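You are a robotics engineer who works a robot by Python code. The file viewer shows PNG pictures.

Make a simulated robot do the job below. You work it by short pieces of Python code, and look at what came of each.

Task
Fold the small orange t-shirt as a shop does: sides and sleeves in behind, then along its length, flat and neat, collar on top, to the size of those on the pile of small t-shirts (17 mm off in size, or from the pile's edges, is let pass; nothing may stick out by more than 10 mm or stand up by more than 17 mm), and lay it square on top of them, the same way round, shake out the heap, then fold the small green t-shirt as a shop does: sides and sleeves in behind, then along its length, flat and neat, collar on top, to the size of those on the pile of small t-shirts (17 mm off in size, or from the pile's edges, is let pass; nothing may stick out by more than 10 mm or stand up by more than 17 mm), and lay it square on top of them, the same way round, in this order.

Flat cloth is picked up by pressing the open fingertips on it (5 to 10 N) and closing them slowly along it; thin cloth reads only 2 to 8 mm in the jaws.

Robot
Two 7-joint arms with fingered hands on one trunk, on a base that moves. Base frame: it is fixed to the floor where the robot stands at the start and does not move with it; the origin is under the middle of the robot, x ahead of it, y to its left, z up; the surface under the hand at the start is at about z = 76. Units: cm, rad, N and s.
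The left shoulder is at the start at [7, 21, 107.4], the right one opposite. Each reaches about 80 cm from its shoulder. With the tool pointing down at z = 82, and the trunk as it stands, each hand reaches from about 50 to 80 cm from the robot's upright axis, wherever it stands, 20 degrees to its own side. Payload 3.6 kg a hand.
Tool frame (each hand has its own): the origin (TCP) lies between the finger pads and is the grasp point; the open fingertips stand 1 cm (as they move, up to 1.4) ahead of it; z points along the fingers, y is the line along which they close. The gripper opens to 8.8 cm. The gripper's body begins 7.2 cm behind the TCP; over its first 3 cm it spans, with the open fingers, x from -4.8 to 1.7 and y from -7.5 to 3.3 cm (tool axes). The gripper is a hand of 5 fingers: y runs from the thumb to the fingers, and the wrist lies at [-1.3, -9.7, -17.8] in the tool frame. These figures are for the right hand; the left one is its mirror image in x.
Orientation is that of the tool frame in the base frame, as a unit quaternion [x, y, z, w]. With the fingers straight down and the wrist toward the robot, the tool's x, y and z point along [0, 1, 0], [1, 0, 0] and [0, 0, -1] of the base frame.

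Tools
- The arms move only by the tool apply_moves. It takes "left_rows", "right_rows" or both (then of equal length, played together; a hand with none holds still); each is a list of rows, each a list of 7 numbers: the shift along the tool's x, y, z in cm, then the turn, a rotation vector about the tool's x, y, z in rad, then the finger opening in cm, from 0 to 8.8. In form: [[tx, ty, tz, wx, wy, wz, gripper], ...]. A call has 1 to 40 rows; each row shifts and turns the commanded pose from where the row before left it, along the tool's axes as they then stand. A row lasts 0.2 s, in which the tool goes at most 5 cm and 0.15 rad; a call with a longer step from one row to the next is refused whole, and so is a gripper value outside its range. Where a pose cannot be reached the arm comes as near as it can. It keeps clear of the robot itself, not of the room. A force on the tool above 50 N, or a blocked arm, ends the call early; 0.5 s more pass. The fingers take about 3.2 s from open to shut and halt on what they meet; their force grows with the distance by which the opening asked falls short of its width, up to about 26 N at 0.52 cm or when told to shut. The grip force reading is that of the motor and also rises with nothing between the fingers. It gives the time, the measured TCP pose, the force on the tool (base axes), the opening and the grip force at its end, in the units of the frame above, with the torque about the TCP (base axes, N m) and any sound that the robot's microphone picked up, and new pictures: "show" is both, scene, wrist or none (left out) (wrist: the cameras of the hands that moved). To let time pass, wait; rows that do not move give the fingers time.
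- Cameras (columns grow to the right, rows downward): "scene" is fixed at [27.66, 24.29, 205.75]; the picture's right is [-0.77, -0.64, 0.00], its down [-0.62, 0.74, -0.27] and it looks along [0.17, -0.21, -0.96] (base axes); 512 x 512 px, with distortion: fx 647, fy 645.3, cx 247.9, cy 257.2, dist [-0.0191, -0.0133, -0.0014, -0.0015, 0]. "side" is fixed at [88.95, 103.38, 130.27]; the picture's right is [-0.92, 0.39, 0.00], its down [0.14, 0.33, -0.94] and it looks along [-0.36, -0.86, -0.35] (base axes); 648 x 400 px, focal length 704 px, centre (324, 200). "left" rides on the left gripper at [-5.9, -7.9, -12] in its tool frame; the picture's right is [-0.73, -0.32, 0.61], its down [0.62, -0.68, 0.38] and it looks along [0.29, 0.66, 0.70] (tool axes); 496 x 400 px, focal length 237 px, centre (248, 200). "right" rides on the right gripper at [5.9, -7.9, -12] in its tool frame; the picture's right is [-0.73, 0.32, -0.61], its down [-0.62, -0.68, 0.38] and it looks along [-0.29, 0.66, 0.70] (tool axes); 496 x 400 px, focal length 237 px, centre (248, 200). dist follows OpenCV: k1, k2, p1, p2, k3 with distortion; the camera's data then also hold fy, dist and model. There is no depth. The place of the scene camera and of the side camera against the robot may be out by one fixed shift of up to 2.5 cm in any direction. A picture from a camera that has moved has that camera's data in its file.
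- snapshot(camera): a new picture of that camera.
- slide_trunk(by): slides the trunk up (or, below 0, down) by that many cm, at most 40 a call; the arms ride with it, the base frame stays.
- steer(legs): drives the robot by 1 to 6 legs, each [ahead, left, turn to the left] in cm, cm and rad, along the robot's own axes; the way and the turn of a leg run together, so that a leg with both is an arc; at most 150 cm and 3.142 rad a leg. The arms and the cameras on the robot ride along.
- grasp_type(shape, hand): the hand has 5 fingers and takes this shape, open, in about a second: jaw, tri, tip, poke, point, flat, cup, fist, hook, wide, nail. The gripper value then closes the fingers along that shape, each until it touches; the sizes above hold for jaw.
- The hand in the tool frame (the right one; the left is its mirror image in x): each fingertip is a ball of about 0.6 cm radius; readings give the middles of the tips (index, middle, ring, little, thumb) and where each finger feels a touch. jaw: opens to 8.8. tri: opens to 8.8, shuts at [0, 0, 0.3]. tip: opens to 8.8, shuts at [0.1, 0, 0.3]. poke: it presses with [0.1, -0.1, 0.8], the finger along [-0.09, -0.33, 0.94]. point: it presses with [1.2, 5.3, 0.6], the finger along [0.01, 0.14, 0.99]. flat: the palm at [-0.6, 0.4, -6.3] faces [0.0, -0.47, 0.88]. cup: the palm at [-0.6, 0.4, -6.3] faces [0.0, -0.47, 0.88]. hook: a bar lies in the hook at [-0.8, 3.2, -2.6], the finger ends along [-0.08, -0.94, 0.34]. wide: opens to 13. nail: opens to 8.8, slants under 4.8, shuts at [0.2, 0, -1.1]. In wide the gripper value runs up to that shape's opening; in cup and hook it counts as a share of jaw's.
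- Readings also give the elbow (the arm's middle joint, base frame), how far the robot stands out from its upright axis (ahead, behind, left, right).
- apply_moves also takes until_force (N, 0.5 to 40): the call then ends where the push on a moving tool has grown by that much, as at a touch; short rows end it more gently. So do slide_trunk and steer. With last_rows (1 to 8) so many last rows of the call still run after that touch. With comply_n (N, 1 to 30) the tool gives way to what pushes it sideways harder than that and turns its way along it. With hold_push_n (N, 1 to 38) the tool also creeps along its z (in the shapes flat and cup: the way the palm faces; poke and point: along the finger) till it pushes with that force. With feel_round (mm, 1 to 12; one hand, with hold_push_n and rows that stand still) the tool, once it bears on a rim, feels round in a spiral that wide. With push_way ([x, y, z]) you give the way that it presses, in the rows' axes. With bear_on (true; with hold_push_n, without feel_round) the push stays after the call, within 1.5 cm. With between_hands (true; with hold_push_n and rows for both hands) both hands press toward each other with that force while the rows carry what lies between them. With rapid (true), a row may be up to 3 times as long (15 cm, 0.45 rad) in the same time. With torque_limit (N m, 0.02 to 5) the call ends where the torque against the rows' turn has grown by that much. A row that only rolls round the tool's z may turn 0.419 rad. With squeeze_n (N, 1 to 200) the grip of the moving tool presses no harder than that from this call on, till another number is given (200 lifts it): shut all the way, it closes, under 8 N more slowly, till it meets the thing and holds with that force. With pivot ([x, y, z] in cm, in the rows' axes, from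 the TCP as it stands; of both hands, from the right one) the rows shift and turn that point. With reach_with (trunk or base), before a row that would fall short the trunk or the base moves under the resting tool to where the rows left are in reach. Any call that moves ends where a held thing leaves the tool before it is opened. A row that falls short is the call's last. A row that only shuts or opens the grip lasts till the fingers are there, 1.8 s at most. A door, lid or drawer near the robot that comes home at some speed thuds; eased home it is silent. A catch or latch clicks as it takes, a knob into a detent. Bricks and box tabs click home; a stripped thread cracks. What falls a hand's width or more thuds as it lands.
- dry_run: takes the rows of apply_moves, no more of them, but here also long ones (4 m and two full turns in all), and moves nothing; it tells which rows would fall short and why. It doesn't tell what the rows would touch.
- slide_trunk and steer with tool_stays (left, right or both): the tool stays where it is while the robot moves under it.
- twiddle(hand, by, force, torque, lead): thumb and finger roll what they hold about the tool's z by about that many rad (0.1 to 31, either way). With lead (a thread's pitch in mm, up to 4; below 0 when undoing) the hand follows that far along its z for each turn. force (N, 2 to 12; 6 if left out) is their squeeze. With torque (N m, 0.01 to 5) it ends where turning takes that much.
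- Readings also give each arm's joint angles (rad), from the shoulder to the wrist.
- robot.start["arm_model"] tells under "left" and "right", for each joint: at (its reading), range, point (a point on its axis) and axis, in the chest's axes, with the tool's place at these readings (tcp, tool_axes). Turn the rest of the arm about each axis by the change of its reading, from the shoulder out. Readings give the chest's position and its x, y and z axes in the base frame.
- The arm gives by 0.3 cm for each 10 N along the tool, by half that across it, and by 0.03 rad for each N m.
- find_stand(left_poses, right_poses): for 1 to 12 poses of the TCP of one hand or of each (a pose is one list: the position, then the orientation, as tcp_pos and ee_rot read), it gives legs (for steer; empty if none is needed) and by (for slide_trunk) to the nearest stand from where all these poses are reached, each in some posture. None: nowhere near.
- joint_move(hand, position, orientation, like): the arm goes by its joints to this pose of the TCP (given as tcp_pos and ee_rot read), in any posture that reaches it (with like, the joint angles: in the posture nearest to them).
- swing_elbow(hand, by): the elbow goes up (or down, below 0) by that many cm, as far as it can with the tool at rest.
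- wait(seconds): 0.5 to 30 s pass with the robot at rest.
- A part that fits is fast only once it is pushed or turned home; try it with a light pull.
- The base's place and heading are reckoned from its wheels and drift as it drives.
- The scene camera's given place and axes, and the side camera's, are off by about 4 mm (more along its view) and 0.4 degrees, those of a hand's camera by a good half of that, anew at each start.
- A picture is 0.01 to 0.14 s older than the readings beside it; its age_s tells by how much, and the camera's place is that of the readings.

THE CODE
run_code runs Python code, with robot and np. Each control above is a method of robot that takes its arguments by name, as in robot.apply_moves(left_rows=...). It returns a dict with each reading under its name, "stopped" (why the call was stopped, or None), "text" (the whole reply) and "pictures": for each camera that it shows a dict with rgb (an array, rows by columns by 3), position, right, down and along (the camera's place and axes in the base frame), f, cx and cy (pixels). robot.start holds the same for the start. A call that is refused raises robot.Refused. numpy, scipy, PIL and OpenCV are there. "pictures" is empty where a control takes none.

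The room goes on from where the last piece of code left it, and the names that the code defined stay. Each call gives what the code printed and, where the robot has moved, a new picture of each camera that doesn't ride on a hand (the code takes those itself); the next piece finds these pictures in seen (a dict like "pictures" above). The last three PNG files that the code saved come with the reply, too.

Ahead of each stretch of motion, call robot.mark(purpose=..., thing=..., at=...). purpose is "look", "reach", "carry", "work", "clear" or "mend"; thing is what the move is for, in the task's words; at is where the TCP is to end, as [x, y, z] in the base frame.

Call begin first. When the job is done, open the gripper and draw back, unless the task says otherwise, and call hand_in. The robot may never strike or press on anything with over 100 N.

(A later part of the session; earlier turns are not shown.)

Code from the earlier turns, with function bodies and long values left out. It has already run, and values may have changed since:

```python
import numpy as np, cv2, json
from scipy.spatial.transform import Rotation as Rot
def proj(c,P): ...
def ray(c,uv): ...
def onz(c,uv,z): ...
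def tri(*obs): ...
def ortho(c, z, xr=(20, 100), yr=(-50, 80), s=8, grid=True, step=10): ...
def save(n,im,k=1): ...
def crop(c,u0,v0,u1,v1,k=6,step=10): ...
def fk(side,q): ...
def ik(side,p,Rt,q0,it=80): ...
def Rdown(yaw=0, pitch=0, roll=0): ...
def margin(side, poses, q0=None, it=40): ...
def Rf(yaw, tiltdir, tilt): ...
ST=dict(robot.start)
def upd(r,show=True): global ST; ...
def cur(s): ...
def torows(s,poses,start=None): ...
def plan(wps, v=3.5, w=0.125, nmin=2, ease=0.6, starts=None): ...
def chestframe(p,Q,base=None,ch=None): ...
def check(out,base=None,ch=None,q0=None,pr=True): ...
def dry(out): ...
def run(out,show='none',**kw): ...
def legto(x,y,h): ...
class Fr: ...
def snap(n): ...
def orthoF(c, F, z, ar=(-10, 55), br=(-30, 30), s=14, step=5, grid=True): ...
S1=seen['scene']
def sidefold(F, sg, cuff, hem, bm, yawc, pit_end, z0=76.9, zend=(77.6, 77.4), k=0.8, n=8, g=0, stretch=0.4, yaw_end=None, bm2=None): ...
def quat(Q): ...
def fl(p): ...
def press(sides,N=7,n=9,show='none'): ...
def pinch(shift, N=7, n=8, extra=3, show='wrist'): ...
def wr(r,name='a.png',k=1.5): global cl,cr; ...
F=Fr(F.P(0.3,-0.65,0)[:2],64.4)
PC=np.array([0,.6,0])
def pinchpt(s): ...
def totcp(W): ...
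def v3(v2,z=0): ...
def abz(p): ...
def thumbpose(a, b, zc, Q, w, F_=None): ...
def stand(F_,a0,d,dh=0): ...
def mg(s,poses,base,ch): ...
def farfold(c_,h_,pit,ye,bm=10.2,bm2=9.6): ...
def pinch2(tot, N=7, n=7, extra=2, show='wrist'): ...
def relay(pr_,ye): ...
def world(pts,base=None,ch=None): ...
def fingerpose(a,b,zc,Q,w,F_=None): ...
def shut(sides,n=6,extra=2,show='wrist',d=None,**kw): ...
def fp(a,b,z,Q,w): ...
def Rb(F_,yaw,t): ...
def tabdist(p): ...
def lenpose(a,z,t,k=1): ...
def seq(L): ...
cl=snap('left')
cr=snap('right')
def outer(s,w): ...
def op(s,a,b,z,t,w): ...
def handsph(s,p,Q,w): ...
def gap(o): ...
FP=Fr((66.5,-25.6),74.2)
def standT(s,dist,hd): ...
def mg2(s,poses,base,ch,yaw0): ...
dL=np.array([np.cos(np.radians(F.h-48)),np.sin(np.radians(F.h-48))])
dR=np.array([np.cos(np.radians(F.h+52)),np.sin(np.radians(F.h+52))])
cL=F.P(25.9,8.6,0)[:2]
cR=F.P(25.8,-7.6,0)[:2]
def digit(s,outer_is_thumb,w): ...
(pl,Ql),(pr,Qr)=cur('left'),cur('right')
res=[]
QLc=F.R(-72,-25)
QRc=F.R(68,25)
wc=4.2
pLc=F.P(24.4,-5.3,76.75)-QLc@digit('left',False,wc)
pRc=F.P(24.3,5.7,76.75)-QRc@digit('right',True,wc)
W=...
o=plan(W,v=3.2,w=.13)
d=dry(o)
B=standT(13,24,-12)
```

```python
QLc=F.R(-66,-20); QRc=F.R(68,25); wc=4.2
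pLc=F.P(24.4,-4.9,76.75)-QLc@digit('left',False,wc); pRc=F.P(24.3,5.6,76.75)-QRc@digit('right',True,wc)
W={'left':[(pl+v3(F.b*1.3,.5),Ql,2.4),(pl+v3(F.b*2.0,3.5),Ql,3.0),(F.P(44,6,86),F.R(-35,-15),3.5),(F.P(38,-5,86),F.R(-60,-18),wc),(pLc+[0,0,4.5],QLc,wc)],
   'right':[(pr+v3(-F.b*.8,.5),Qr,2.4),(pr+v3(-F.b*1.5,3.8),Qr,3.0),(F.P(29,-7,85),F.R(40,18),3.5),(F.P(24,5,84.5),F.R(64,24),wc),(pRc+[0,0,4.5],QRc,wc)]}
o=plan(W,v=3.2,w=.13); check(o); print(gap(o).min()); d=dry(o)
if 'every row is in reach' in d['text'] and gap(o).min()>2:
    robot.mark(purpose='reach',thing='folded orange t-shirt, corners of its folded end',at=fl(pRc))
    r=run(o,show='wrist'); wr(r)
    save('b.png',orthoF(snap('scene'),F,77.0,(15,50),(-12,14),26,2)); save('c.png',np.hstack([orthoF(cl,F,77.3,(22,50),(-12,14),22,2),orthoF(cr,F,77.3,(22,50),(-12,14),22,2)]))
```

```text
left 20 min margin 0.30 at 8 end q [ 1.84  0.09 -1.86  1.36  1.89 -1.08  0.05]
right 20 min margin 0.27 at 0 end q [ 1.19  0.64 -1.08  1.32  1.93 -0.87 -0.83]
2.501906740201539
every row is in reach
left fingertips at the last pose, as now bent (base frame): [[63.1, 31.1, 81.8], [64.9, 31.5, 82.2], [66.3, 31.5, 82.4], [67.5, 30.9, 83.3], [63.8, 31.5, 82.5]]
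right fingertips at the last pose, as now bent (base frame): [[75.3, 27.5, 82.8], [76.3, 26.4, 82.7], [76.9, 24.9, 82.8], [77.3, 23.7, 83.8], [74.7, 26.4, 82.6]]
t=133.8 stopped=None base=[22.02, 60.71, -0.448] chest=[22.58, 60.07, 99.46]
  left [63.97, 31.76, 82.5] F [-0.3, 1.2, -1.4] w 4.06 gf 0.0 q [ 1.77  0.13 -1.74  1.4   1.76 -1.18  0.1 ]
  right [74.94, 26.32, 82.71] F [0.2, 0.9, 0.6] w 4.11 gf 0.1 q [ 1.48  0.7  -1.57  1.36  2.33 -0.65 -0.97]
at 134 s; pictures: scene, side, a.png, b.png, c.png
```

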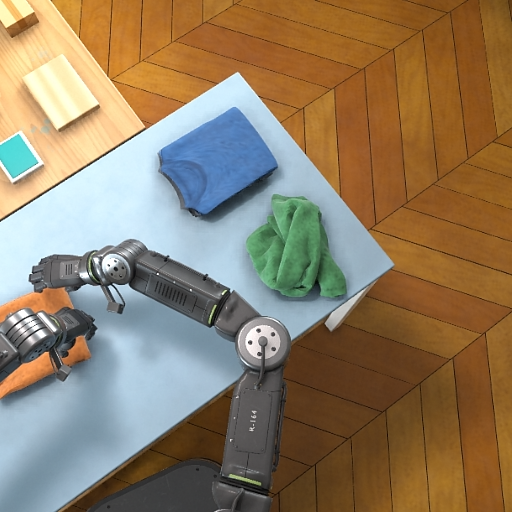

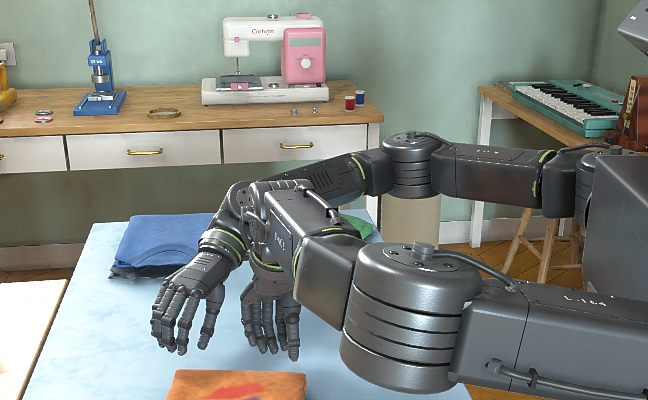

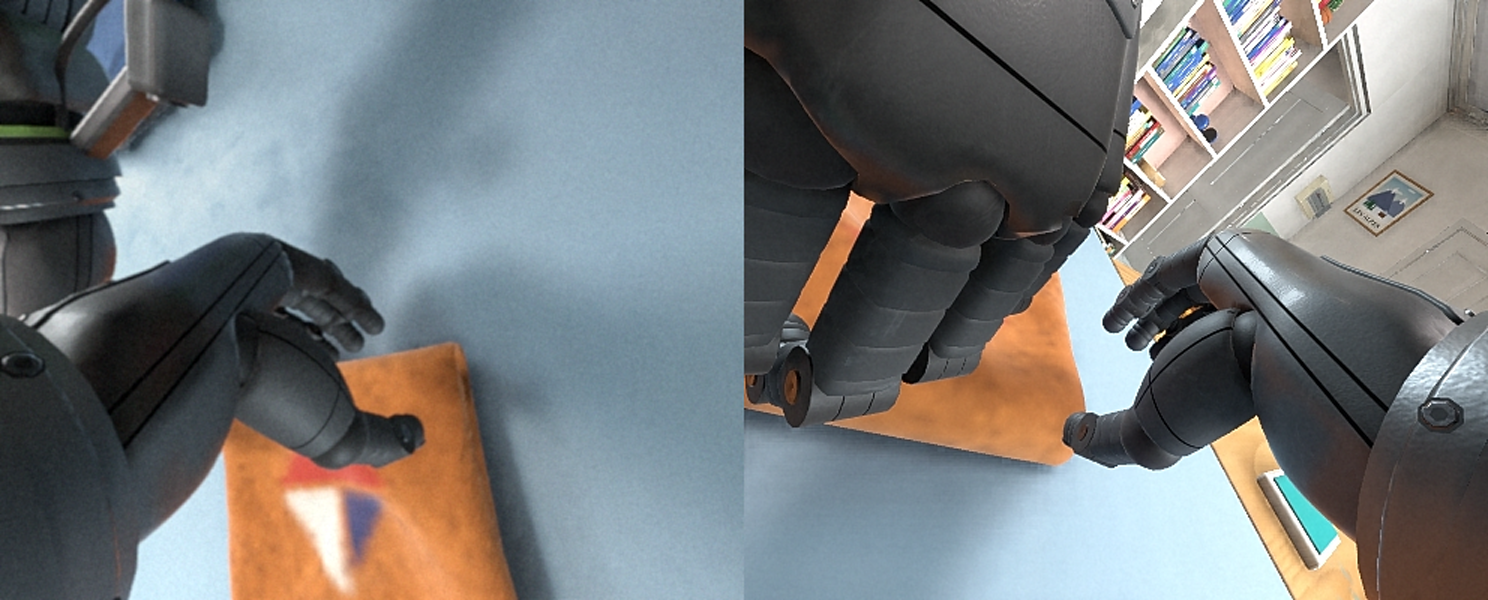

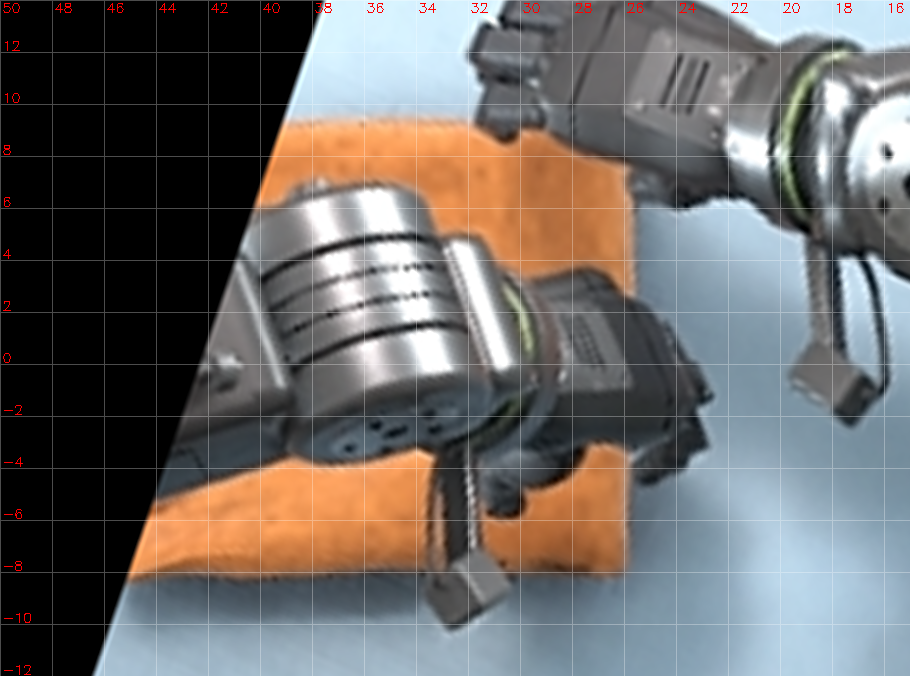

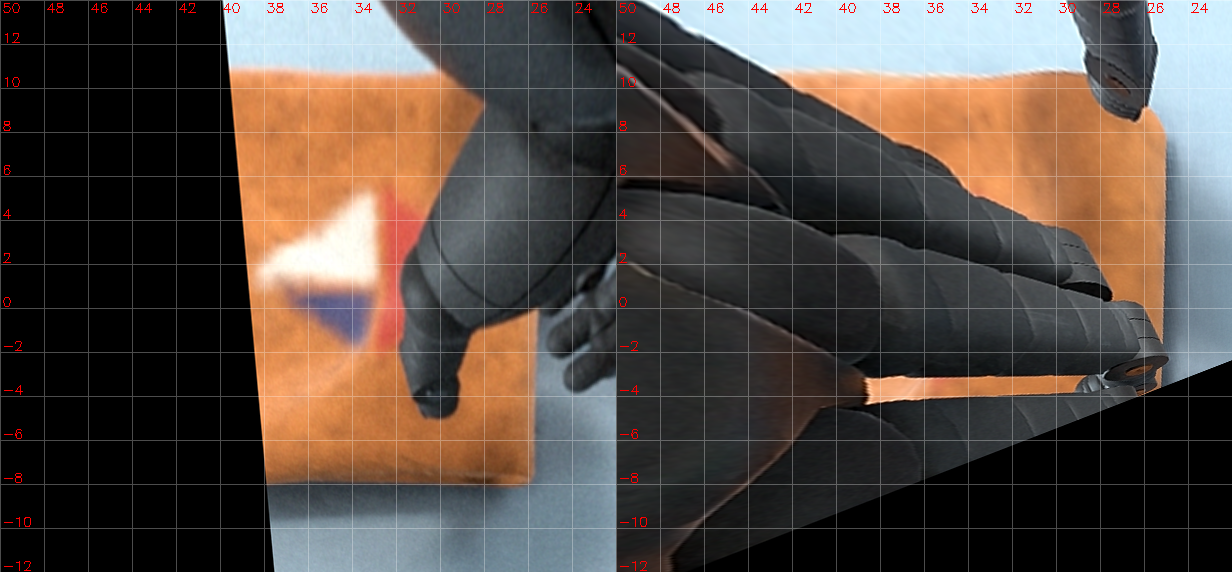

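```python
def scoop(s,F_,Q,w,start,endc,thumb_out,n=8,zt=76.72):
    # outer fingertip starts at start (a,b) on the table; the shut pinch ends at endc (a,b,z)
    d0=digit(s,thumb_out,w); p0=F_.P(*start,zt); pe=F_.P(*endc)-Q@PC
    d1=np.array([0,-.2,0]) if thumb_out else np.array([0,1.1,.3])
    p1=pe+Q@d1; L=[]
    for i in range(1,n+1):
        u=i/n; g=w*(1-u); dd=d0+(d1-d0)*u
        tip=p0+(p1-p0)*np.array([min(1,u*1.25)]*2+[max(0,(u-.5)*2)])
        L.append((tip-Q@dd,Q,g))
    return p0-Q@d0,L+[L[-1]]*3
pLc,sl=scoop('left',F,QLc,wc,(23.9,-4.7),(27.4,-6.1,77.5),False)
pRc,sr=scoop('right',F,QRc,wc,(24.3,5.6),(27.4,6.8,77.6),True)
o=plan({'left':[(pLc+[0,0,2],QLc,wc),(pLc,QLc,wc)],'right':[(pRc+[0,0,2],QRc,wc),(pRc,QRc,wc)]},v=1.5)
o={'left':o['left']+[o['left'][-1]]+sl,'right':o['right']+[o['right'][-1]]+sr}
print(gap(o).min()); d=dry(o)
if 'every row is in reach' in d['text'] and gap(o).min()>1.5:
    r=run(o,show='wrist'); wr(r); print(ST['left_fingertips'],ST['right_fingertips'])
    save('b.png',orthoF(snap('scene'),F,77.0,(15,50),(-12,14),26,2)); print(abz(pinchpt('left')),abz(pinchpt('right')))
```

```text
2.0160216867104923
every row is in reach
left fingertips at the last pose, as now bent (base frame): [[63.5, 30.9, 76.5], [64.9, 30.8, 76.4], [66.3, 30.6, 76.8], [67.4, 30.0, 77.6], [64.1, 35.8, 78.3]]
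right fingertips at the last pose, as now bent (base frame): [[76.8, 28.7, 78.2], [77.8, 27.6, 78.2], [78.6, 26.7, 78.5], [79.3, 25.5, 79.5], [73.5, 25.1, 76.0]]
t=138.0 stopped=None base=[22.02, 60.71, -0.448] chest=[22.53, 60.11, 99.54]
  left [64.07, 33.11, 77.81] F [1.6, -0.8, 0.4] w 0.57 gf 26.0 q [ 1.7   0.17 -1.79  1.46  1.69 -1.09  0.12]
  right [75.23, 26.73, 77.47] F [-2.3, 2.4, 3.5] w 0.86 gf 26.3 q [ 1.36  0.67 -1.54  1.3   2.35 -0.62 -1.09]
[[-0.98, 1.21, 0.4], [0.89, 1.05, 0.43], [2.37, 0.81, 0.24], [3.63, 0.75, -0.96], [-0.09, -0.21, 0.03]] [[0.53, 1.37, 0.4], [-1.04, 1.12, 0.3], [-2.28, 0.59, -0.03], [-3.54, 0.62, -0.94], [0.35, -0.17, -0.08]]
[27.36 -6.07 77.6 ] [27.45  6.73 77.72]
at 138 s; pictures: scene, side, a.png, b.png
```

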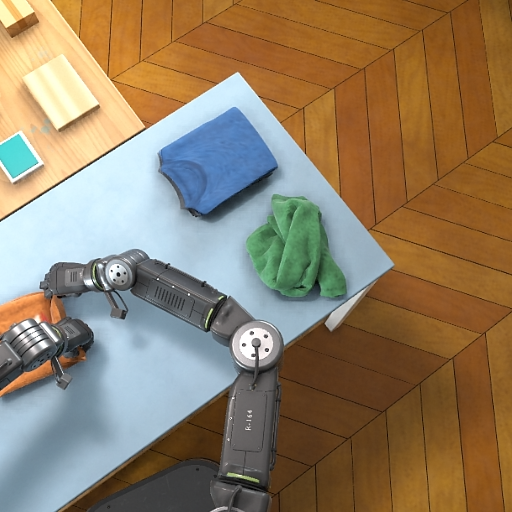

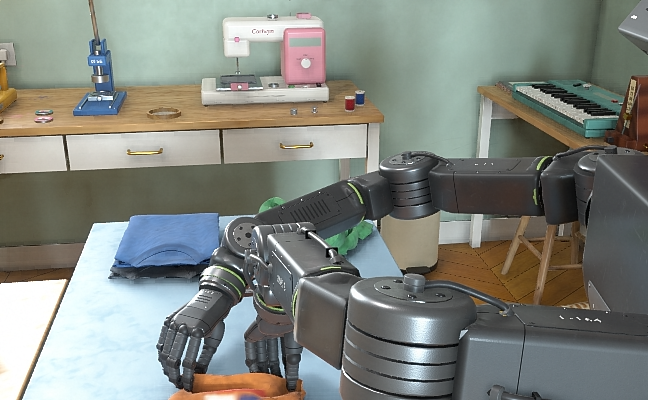

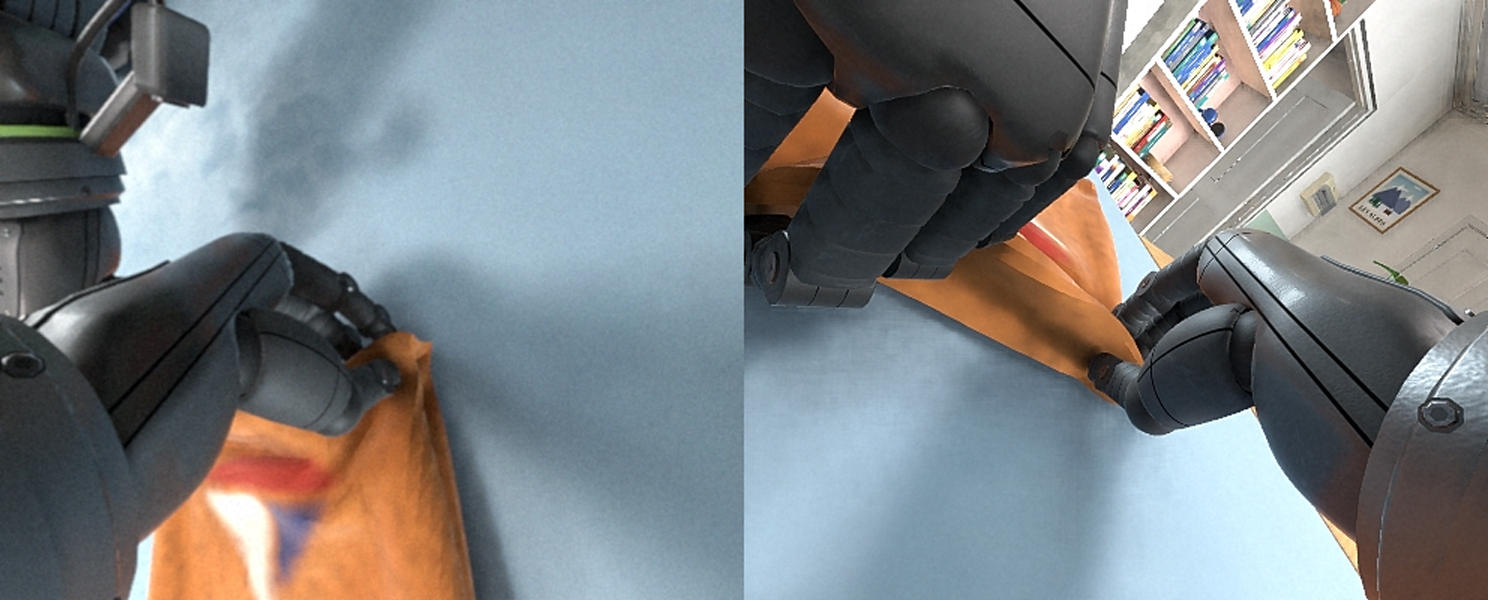

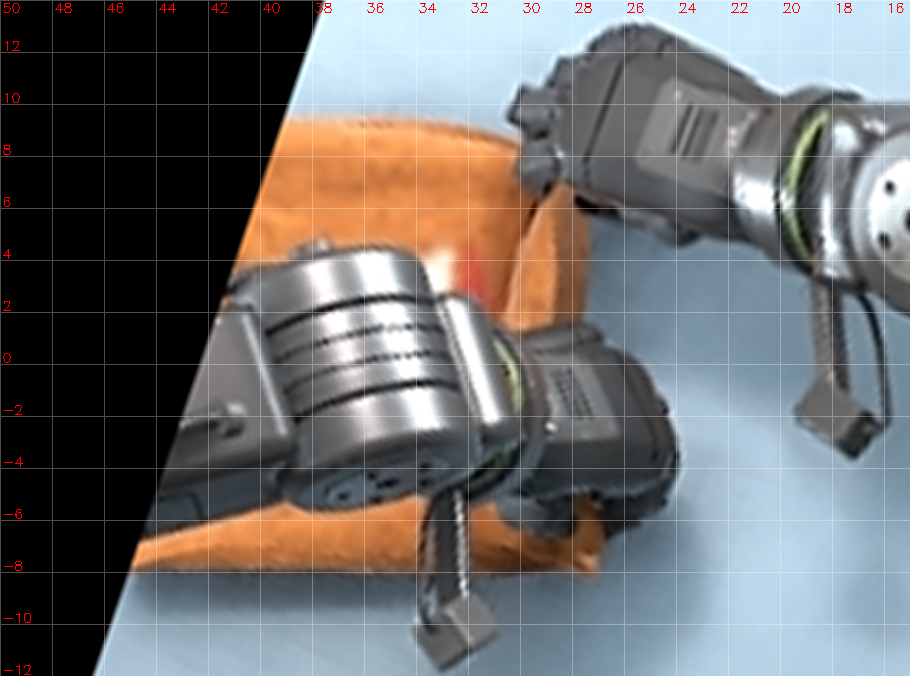

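```python
QLc2=F.R(-66,-18)
def cp(F_,a,z,bl=-6.2,br=6.9,QL_=None,QR_=None): return {'left':(F_.P(a,bl,z),F_.R(-66,-18) if QL_ is None else QL_,0),'right':(F_.P(a,br,z),F_.R(68,25) if QR_ is None else QR_,0)}
o=plan(totcp(seq([cp(F,27.4,81.5),cp(F,29,87),cp(F,32,93)])),v=2.2); check(o); d=dry(o)
if 'every row is in reach' in d['text']:
    robot.mark(purpose='carry',thing='folded orange t-shirt, onto the pile',at=fl(FP.P(1.8,6.5,81)))
    r=run(o)
    if not r['stopped']:
        r=upd(robot.slide_trunk(by=8.5))
    cl=snap('left'); cr=snap('right'); save('a.png',np.hstack([cl['rgb'],cr['rgb']]),1.5)
```

```text
left 10 min margin 0.27 at 9 end q [ 2.11  0.27 -1.89  1.47  2.12 -1.15 -0.06]
right 10 min margin 0.47 at 9 end q [ 1.4   0.54 -1.11  1.31  1.87 -0.94 -0.59]
every row is in reach
left fingertips at the last pose, as now bent (base frame): [[65.3, 36.5, 92.3], [66.7, 36.5, 92.3], [68.2, 36.8, 92.8], [69.5, 36.4, 93.7], [65.8, 37.6, 93.2]]
right fingertips at the last pose, as now bent (base frame): [[78.1, 32.1, 92.8], [79.0, 30.9, 92.9], [79.3, 29.4, 92.8], [80.0, 28.3, 93.8], [77.1, 30.9, 92.7]]
t=140.9 stopped=None base=[22.02, 60.71, -0.448] chest=[22.6, 60.11, 99.45]
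  left [65.94, 37.48, 93.03] F [2.9, -1.6, -2.4] w 0.6 gf 25.6 q [ 2.02  0.32 -1.75  1.52  1.98 -1.23  0.01]
  right [77.34, 30.89, 92.52] F [-4.0, 3.1, 0.7] w 0.83 gf 25.6 q [ 1.71  0.59 -1.62  1.34  2.31 -0.69 -0.74]
t=142.9 stopped=None base=[22.02, 60.71, -0.448] chest=[22.64, 60.09, 107.98]
  left [66.02, 37.46, 101.5] F [2.7, -0.9, -2.2] w 0.6 gf 25.8 q [ 2.02  0.32 -1.75  1.52  1.98 -1.23  0.01]
  right [77.42, 30.87, 101.04] F [-3.9, 3.5, 0.4] w 0.83 gf 25.4 q [ 1.7   0.59 -1.62  1.34  2.31 -0.69 -0.74]
at 144 s; pictures: scene, side, a.png
```

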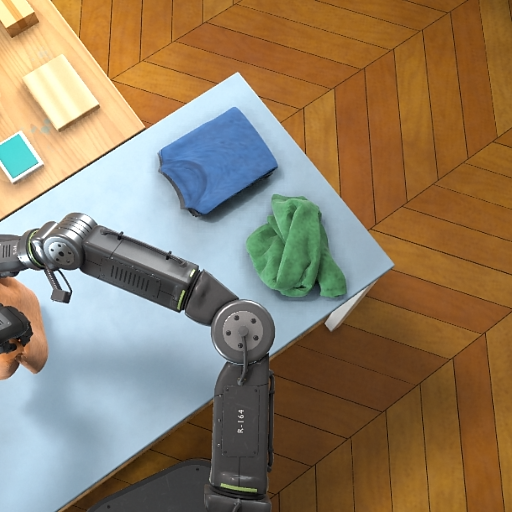

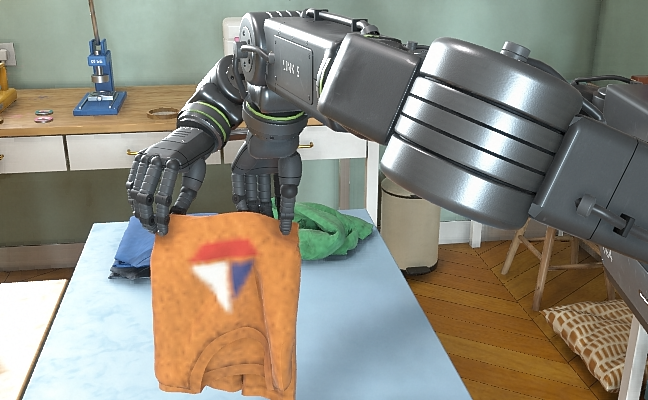

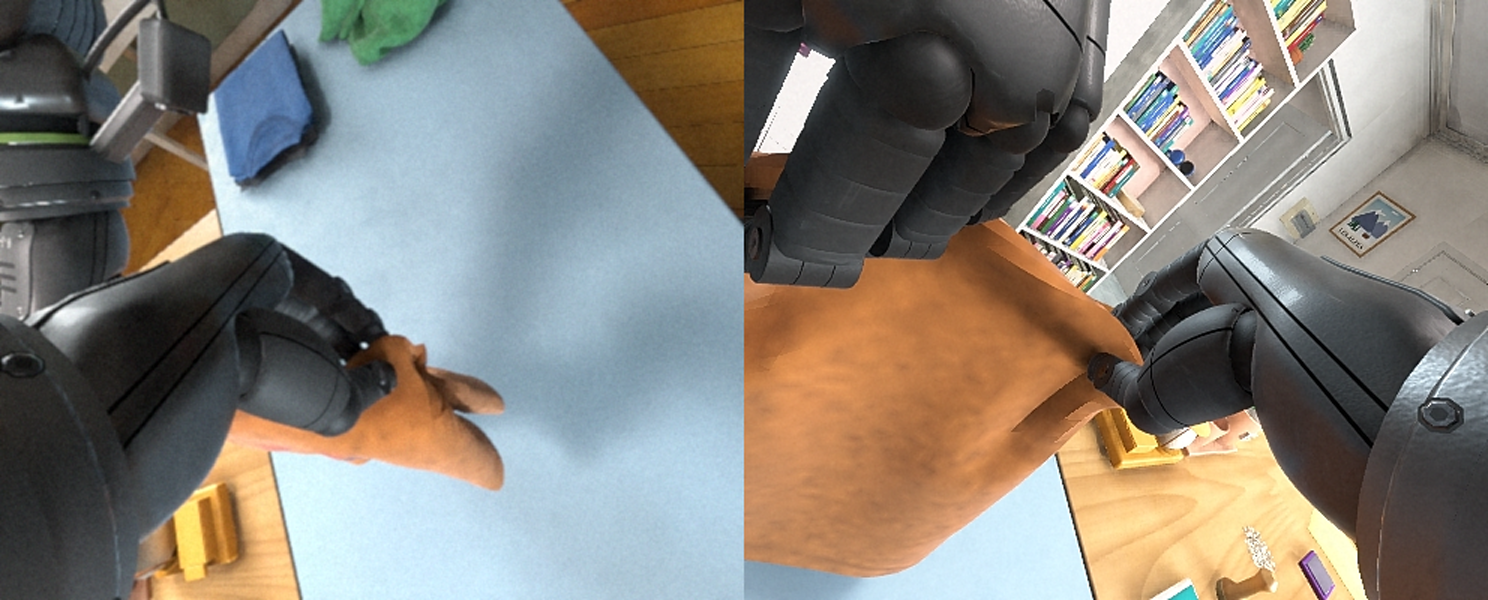

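```python
BP=standT(14,24.2,-12)
def rel(p,Q,b_from,b_to):
    # the pose that, held at stand b_from, becomes (p,Q) at stand b_to
    Rf_=Rot.from_euler('z',b_from[2]).as_matrix();Rt=Rot.from_euler('z',b_to[2]).as_matrix()
    return Rf_@Rt.T@(p-np.r_[b_to[:2],0])+np.r_[b_from[:2],0],Rf_@Rt.T@Q
tgt=cp(FP,19,102,bl=-6.45,br=6.35)
Bn=ST['robot x, y, heading']
o=plan(totcp({s:[rel(tgt[s][0],tgt[s][1],Bn,BP)+(0,)] for s in tgt}),v=2.2); check(o); d=dry(o); print(gap(o).min())
if 'every row is in reach' in d['text']:
    r=run(o)
    if not r['stopped']:
        print(legto(*BP)); r=upd(robot.steer(legs=[legto(*BP)]))
    cl=snap('left'); cr=snap('right'); save('a.png',np.hstack([cl['rgb'],cr['rgb']]),1.5)
    save('b.png',np.hstack([orthoF(c,FP,79,(-6,28),(-14,14),16,2) for c in (S1,cl)]))
    print([np.r_[FP.ab(pinchpt(s)),pinchpt(s)[2]] for s in ('left','right')])
```

```text
left 9 min margin 0.15 at 8 end q [ 2.08  0.37 -2.04  1.16  2.29 -1.26 -0.58]
right 9 min margin 0.39 at 8 end q [ 1.56 -0.02 -1.11  0.49  1.89 -0.94 -0.84]
every row is in reach
left fingertips at the last pose, as now bent (base frame): [[77.7, 43.3, 101.5], [79.1, 43.2, 101.5], [80.6, 43.4, 101.8], [81.9, 43.0, 102.9], [78.3, 44.4, 102.4]]
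right fingertips at the last pose, as now bent (base frame): [[90.0, 38.1, 102.0], [90.7, 36.8, 102.0], [90.9, 35.3, 102.0], [91.6, 34.2, 103.0], [88.9, 37.0, 101.9]]
3.4315811943631607
t=147.6 stopped=None base=[22.02, 60.71, -0.448] chest=[22.7, 60.17, 108.03]
  left [78.41, 44.35, 102.22] F [2.6, -1.8, -1.7] w 0.6 gf 26.1 q [ 2.06  0.42 -1.95  1.22  2.21 -1.29 -0.53]
  right [89.35, 37.03, 101.86] F [-3.3, 3.8, 0.1] w 0.62 gf 25.6 q [ 1.67  0.02 -1.54  0.54  2.34 -0.83 -0.87]
[5.749196448542625, -64.75141847053328, 0.23856048976068045]
t=156.2 stopped=stopped in leg 1: the robot was blocked (the scanner: something stands in the base's way); the commanded pose is now the measured one base=[6.58, -1.94, -0.221] chest=[7.09, -2.06, 108.02]
  left [65.02, -4.56, 102.17] F [2.0, -0.6, -1.9] w 0.6 gf 25.5 q [ 2.06  0.42 -1.95  1.21  2.21 -1.29 -0.53]
  right [77.24, -9.13, 101.87] F [-3.1, 1.7, 0.5] w 0.47 gf 25.7 q [ 1.67  0.03 -1.54  0.55  2.33 -0.82 -0.86]
[array([ 19.32,  -6.92, 101.99]), array([ 19.28,   6.06, 102.12])]
at 157 s; pictures: scene, side, a.png, b.png
```

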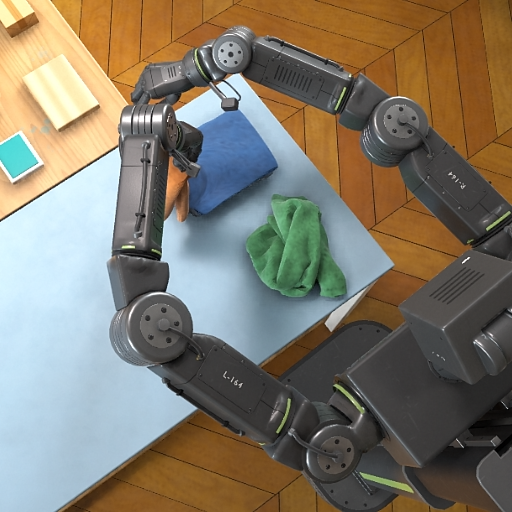

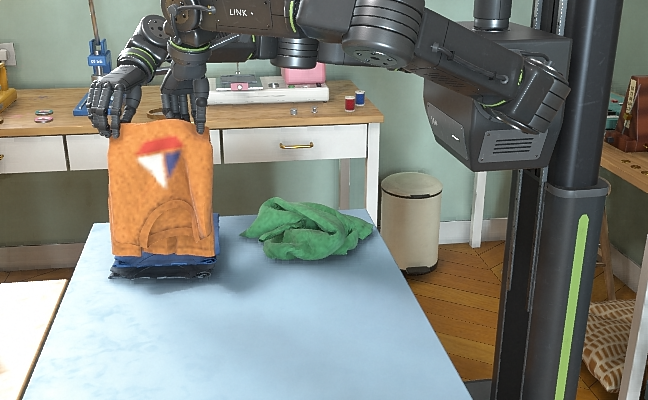

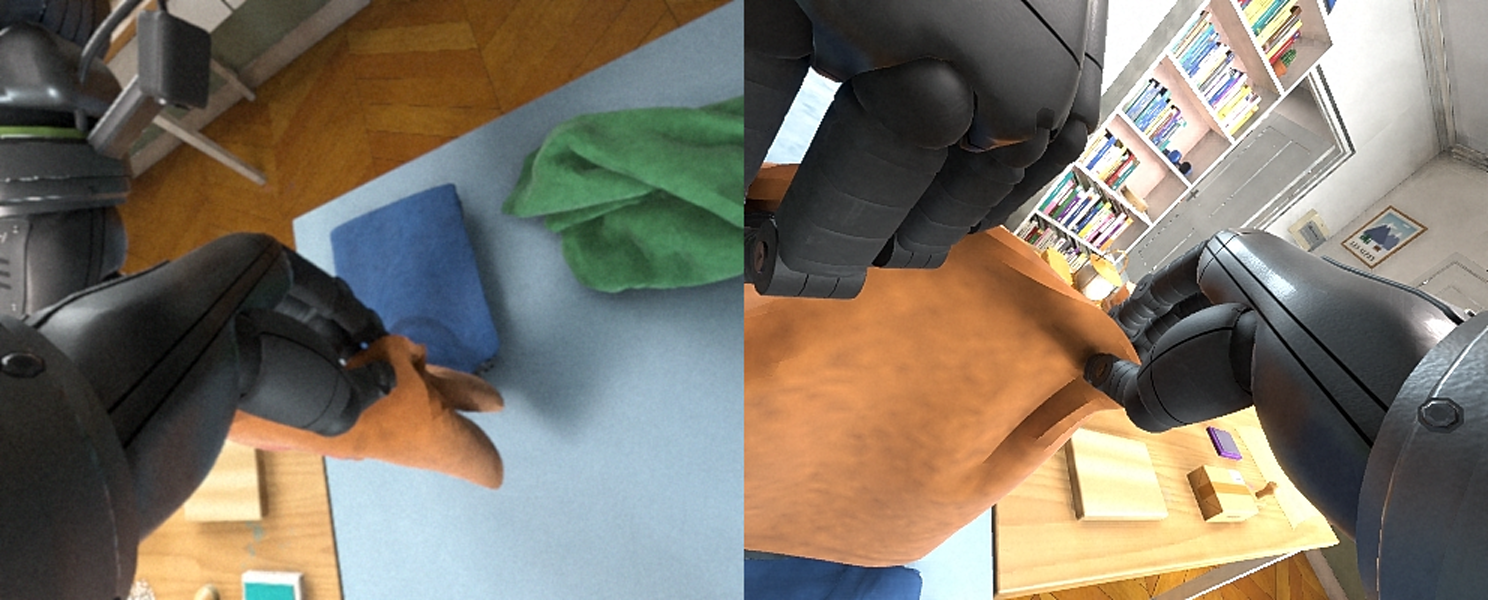

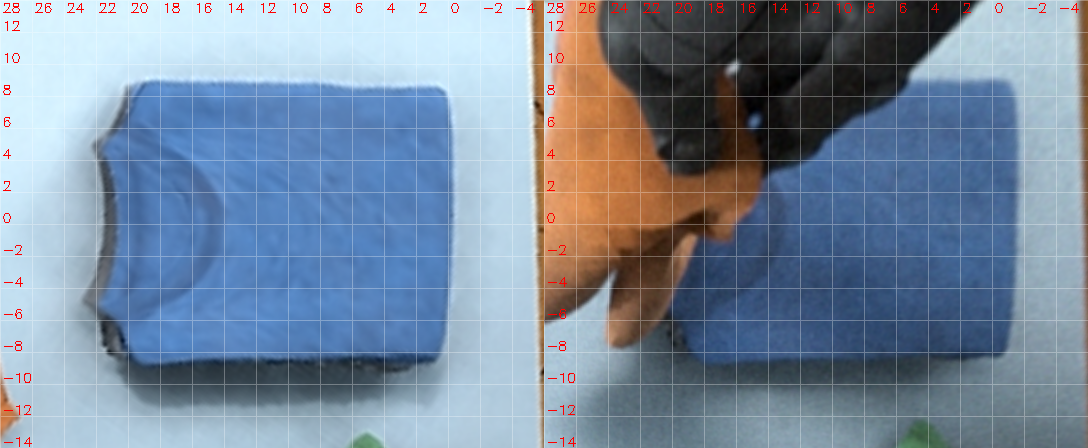

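```python
def abzP(p): return np.r_[FP.ab(p),p[2]]
Dn=seen['side']; Sn=seen['scene']
save('a.png',crop(Dn,85,100,245,295,5)); save('b.png',crop(cl,250,200,370,350,6)); save('c.png',crop(Sn,140,140,230,240,8))
print(abzP(np.array(cl['position'])))
for nm,uv in (('hem near',(335,269)),('shoulder near',(333,324))):
    print(nm,[abzP(onz(cl,uv,z)) for z in (81,82,83,84)])
```

```text
[ 21.03 -14.02 116.09]
hem near [array([23.41, -8.02, 81.  ]), array([23.34, -8.19, 82.  ]), array([23.27, -8.36, 83.  ]), array([23.2 , -8.53, 84.  ])]
shoulder near [array([30.23, -6.06, 81.  ]), array([29.96, -6.28, 82.  ]), array([29.7 , -6.51, 83.  ]), array([29.44, -6.74, 84.  ])]
at 157 s; pictures: a.png, b.png, c.png
```

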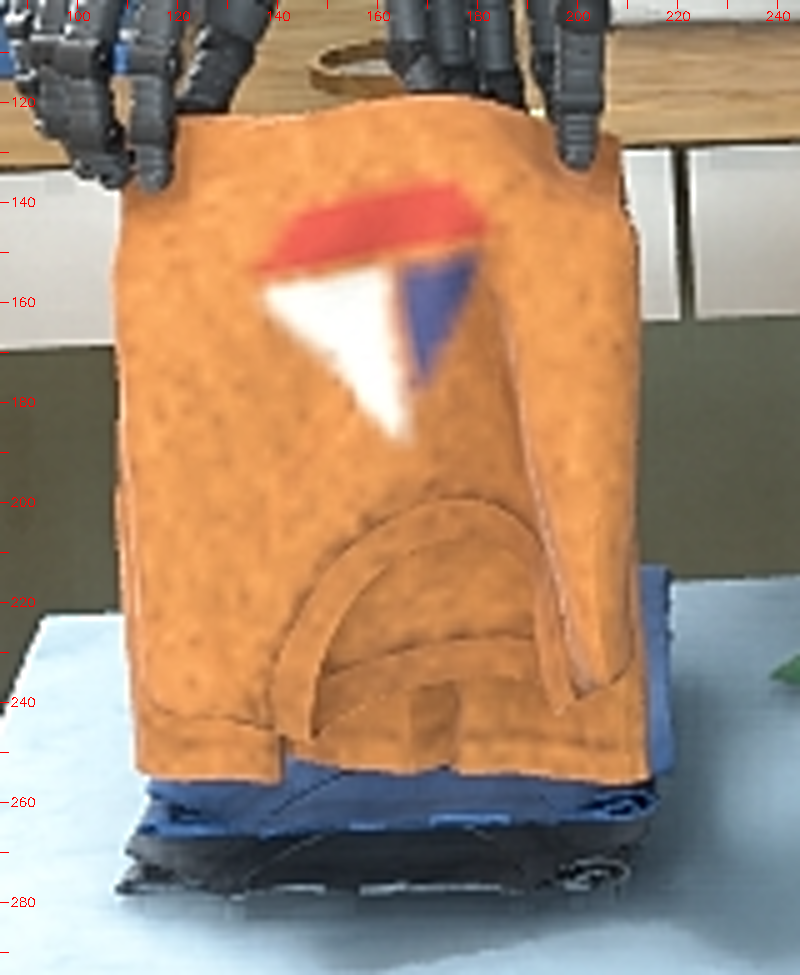

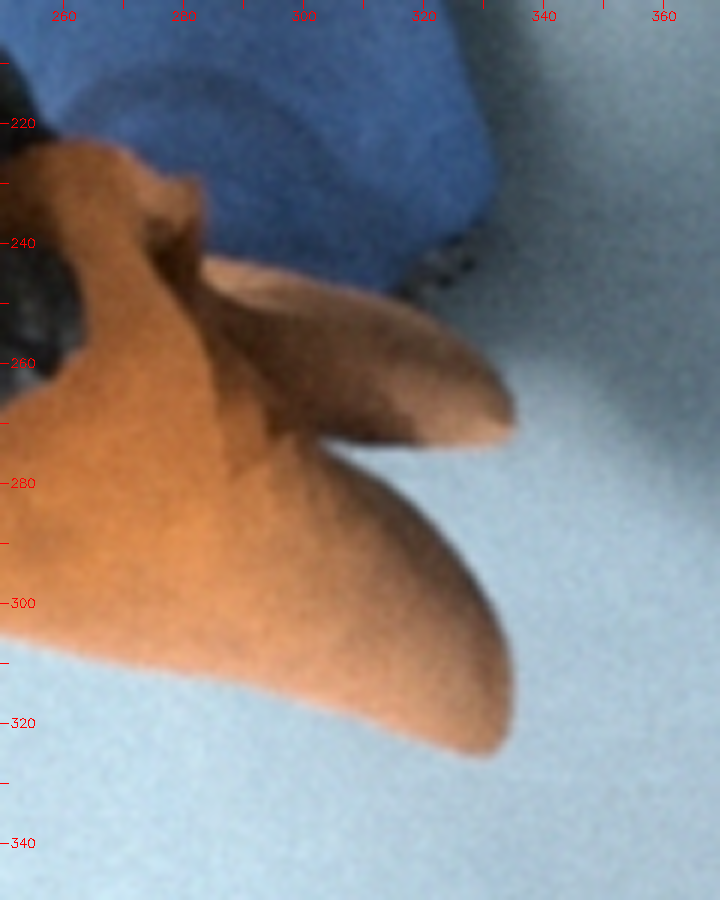

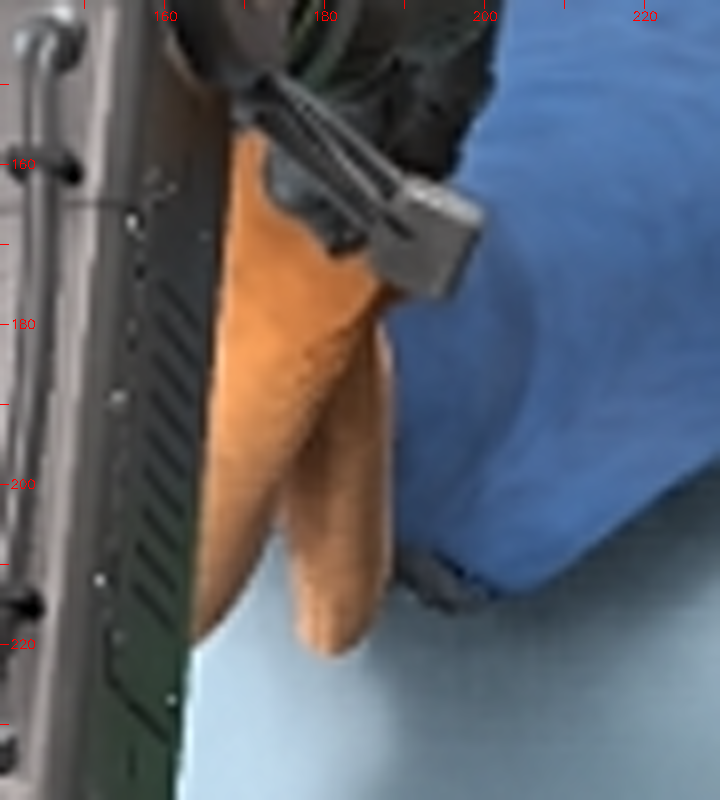

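```python
p,e=tri((cl,(335,269)),(Dn,(213,256))); print(abzP(p),e)
p,e=tri((cl,(332,232)),(Dn,(219,253.5))); print('pile corner',abzP(p),e)
def cq(a,z,k=1): return cp(FP,a,z,bl=-6.4,br=6.3)
o=plan(totcp(seq([cq(17.5,99.3),cq(15.6,97.7),cq(12.5,95.9),cq(9,92.8)])),v=1.5); check(o); d=dry(o); print(gap(o).min())
if 'every row is in reach' in d['text']:
    r=run(o,show='wrist'); wr(r); save('b.png',crop(snap('side'),85,130,245,295,5)); save('c.png',np.hstack([orthoF(c,FP,79,(-6,28),(-14,14),16,2) for c in (snap('scene'),cl)]))
```

```text
[23.44 -8.13 80.52] [0.19020869309492563, 0.190208693094927]
pile corner [18.3  -8.8  78.56] [0.31927347201986706, 0.3192734720198799]
left 12 min margin 0.17 at 0 end q [ 1.84  0.2  -1.89  1.15  2.04 -1.13 -0.35]
right 12 min margin 0.40 at 0 end q [ 1.3   0.26 -1.    0.79  1.83 -0.95 -0.93]
every row is in reach
left fingertips at the last pose, as now bent (base frame): [[62.3, -15.9, 92.2], [63.6, -15.6, 92.3], [65.1, -15.1, 92.7], [66.3, -15.2, 93.6], [62.6, -14.6, 93.1]]
right fingertips at the last pose, as now bent (base frame): [[74.9, -17.7, 92.6], [75.9, -18.9, 92.6], [76.5, -20.4, 92.6], [77.3, -21.4, 93.6], [74.1, -19.1, 92.4]]
3.412261461406654
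t=159.8 stopped=None base=[6.58, -1.94, -0.221] chest=[7.08, -2.16, 108.1]
  left [62.68, -14.72, 92.97] F [0.7, 0.5, -2.3] w 0.6 gf 26.1 q [ 1.9   0.19 -1.98  1.17  2.12 -1.09 -0.37]
  right [74.54, -19.15, 92.47] F [-1.3, 1.8, 0.7] w 0.47 gf 25.7 q [ 1.46  0.34 -1.46  0.84  2.3  -0.77 -1.02]
at 160 s; pictures: scene, side, a.png, b.png, c.png
```

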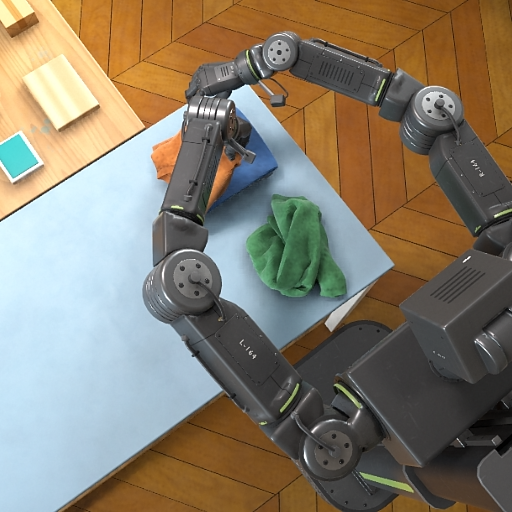

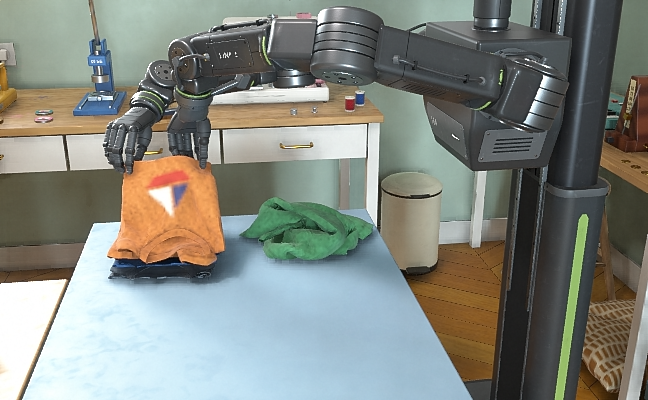

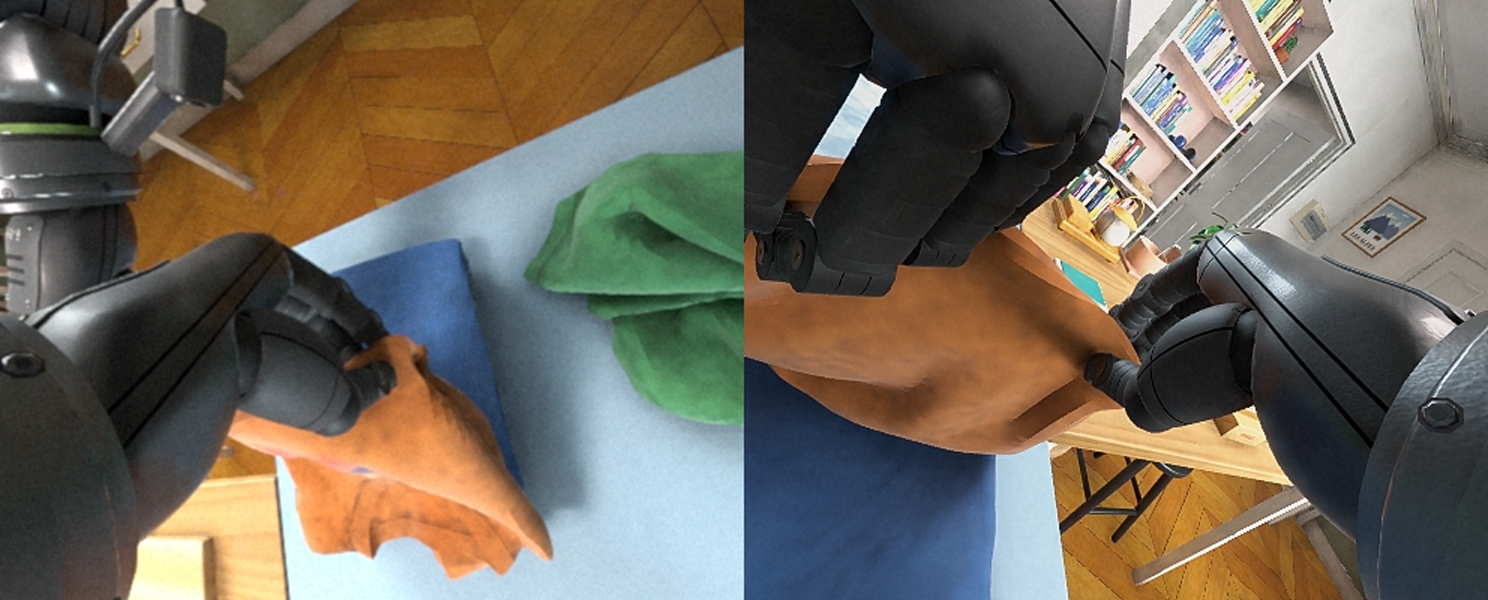

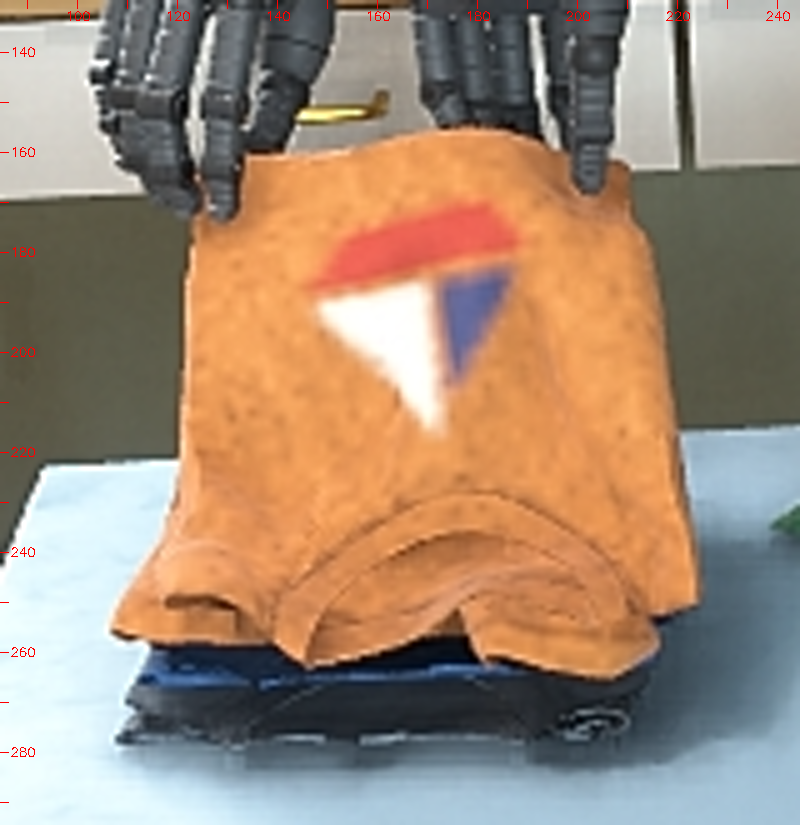

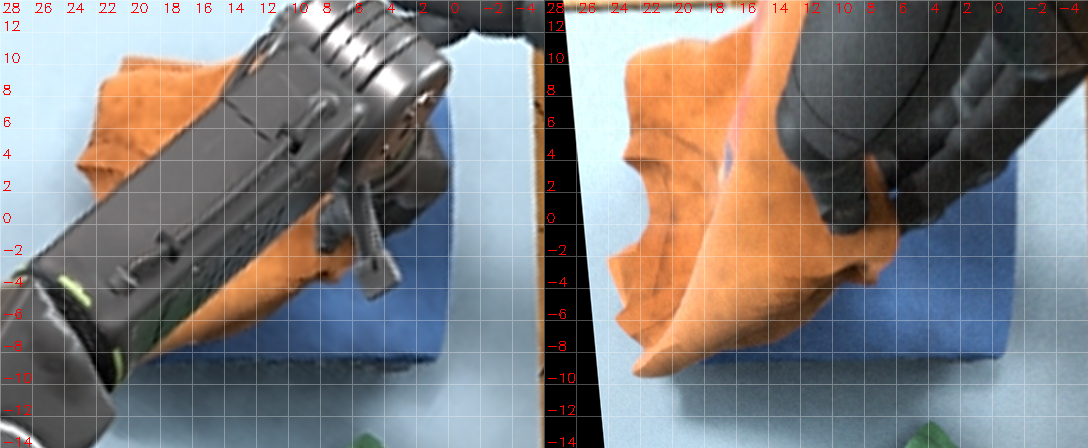

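```python
o=plan(totcp(seq([cq(7.5,94.0),cq(5.0,93.0)])),v=1.2); check(o); d=dry(o)
if 'every row is in reach' in d['text']:
    r=run(o,show='wrist'); wr(r); save('b.png',crop(snap('side'),85,130,245,295,5)); save('c.png',np.hstack([orthoF(c,FP,79.7,(-6,28),(-14,14),16,2) for c in (snap('scene'),cl)]))
```

```text
left 6 min margin 0.27 at 2 end q [ 1.83  0.09 -1.88  1.06  2.05 -1.14 -0.33]
right 6 min margin 0.45 at 5 end q [ 1.31  0.36 -1.05  0.83  1.93 -0.97 -0.98]
every row is in reach
left fingertips at the last pose, as now bent (base frame): [[61.2, -19.6, 92.4], [62.6, -19.3, 92.5], [64.0, -18.8, 92.9], [65.2, -18.9, 94.0], [61.5, -18.4, 93.3]]
right fingertips at the last pose, as now bent (base frame): [[73.9, -21.5, 92.9], [75.0, -22.7, 92.9], [75.5, -24.2, 92.9], [76.4, -25.1, 93.9], [73.1, -22.9, 92.7]]
t=161.5 stopped=None base=[6.58, -1.94, -0.221] chest=[7.07, -2.2, 108.0]
  left [61.62, -18.5, 93.21] F [1.4, 0.1, -1.4] w 0.6 gf 26.0 q [ 1.9   0.08 -1.98  1.08  2.15 -1.09 -0.35]
  right [73.57, -22.95, 92.8] F [-1.6, 2.0, 0.6] w 0.47 gf 26.0 q [ 1.48  0.42 -1.48  0.87  2.35 -0.81 -1.06]
at 162 s; pictures: scene, side, a.png, b.png, c.png
```

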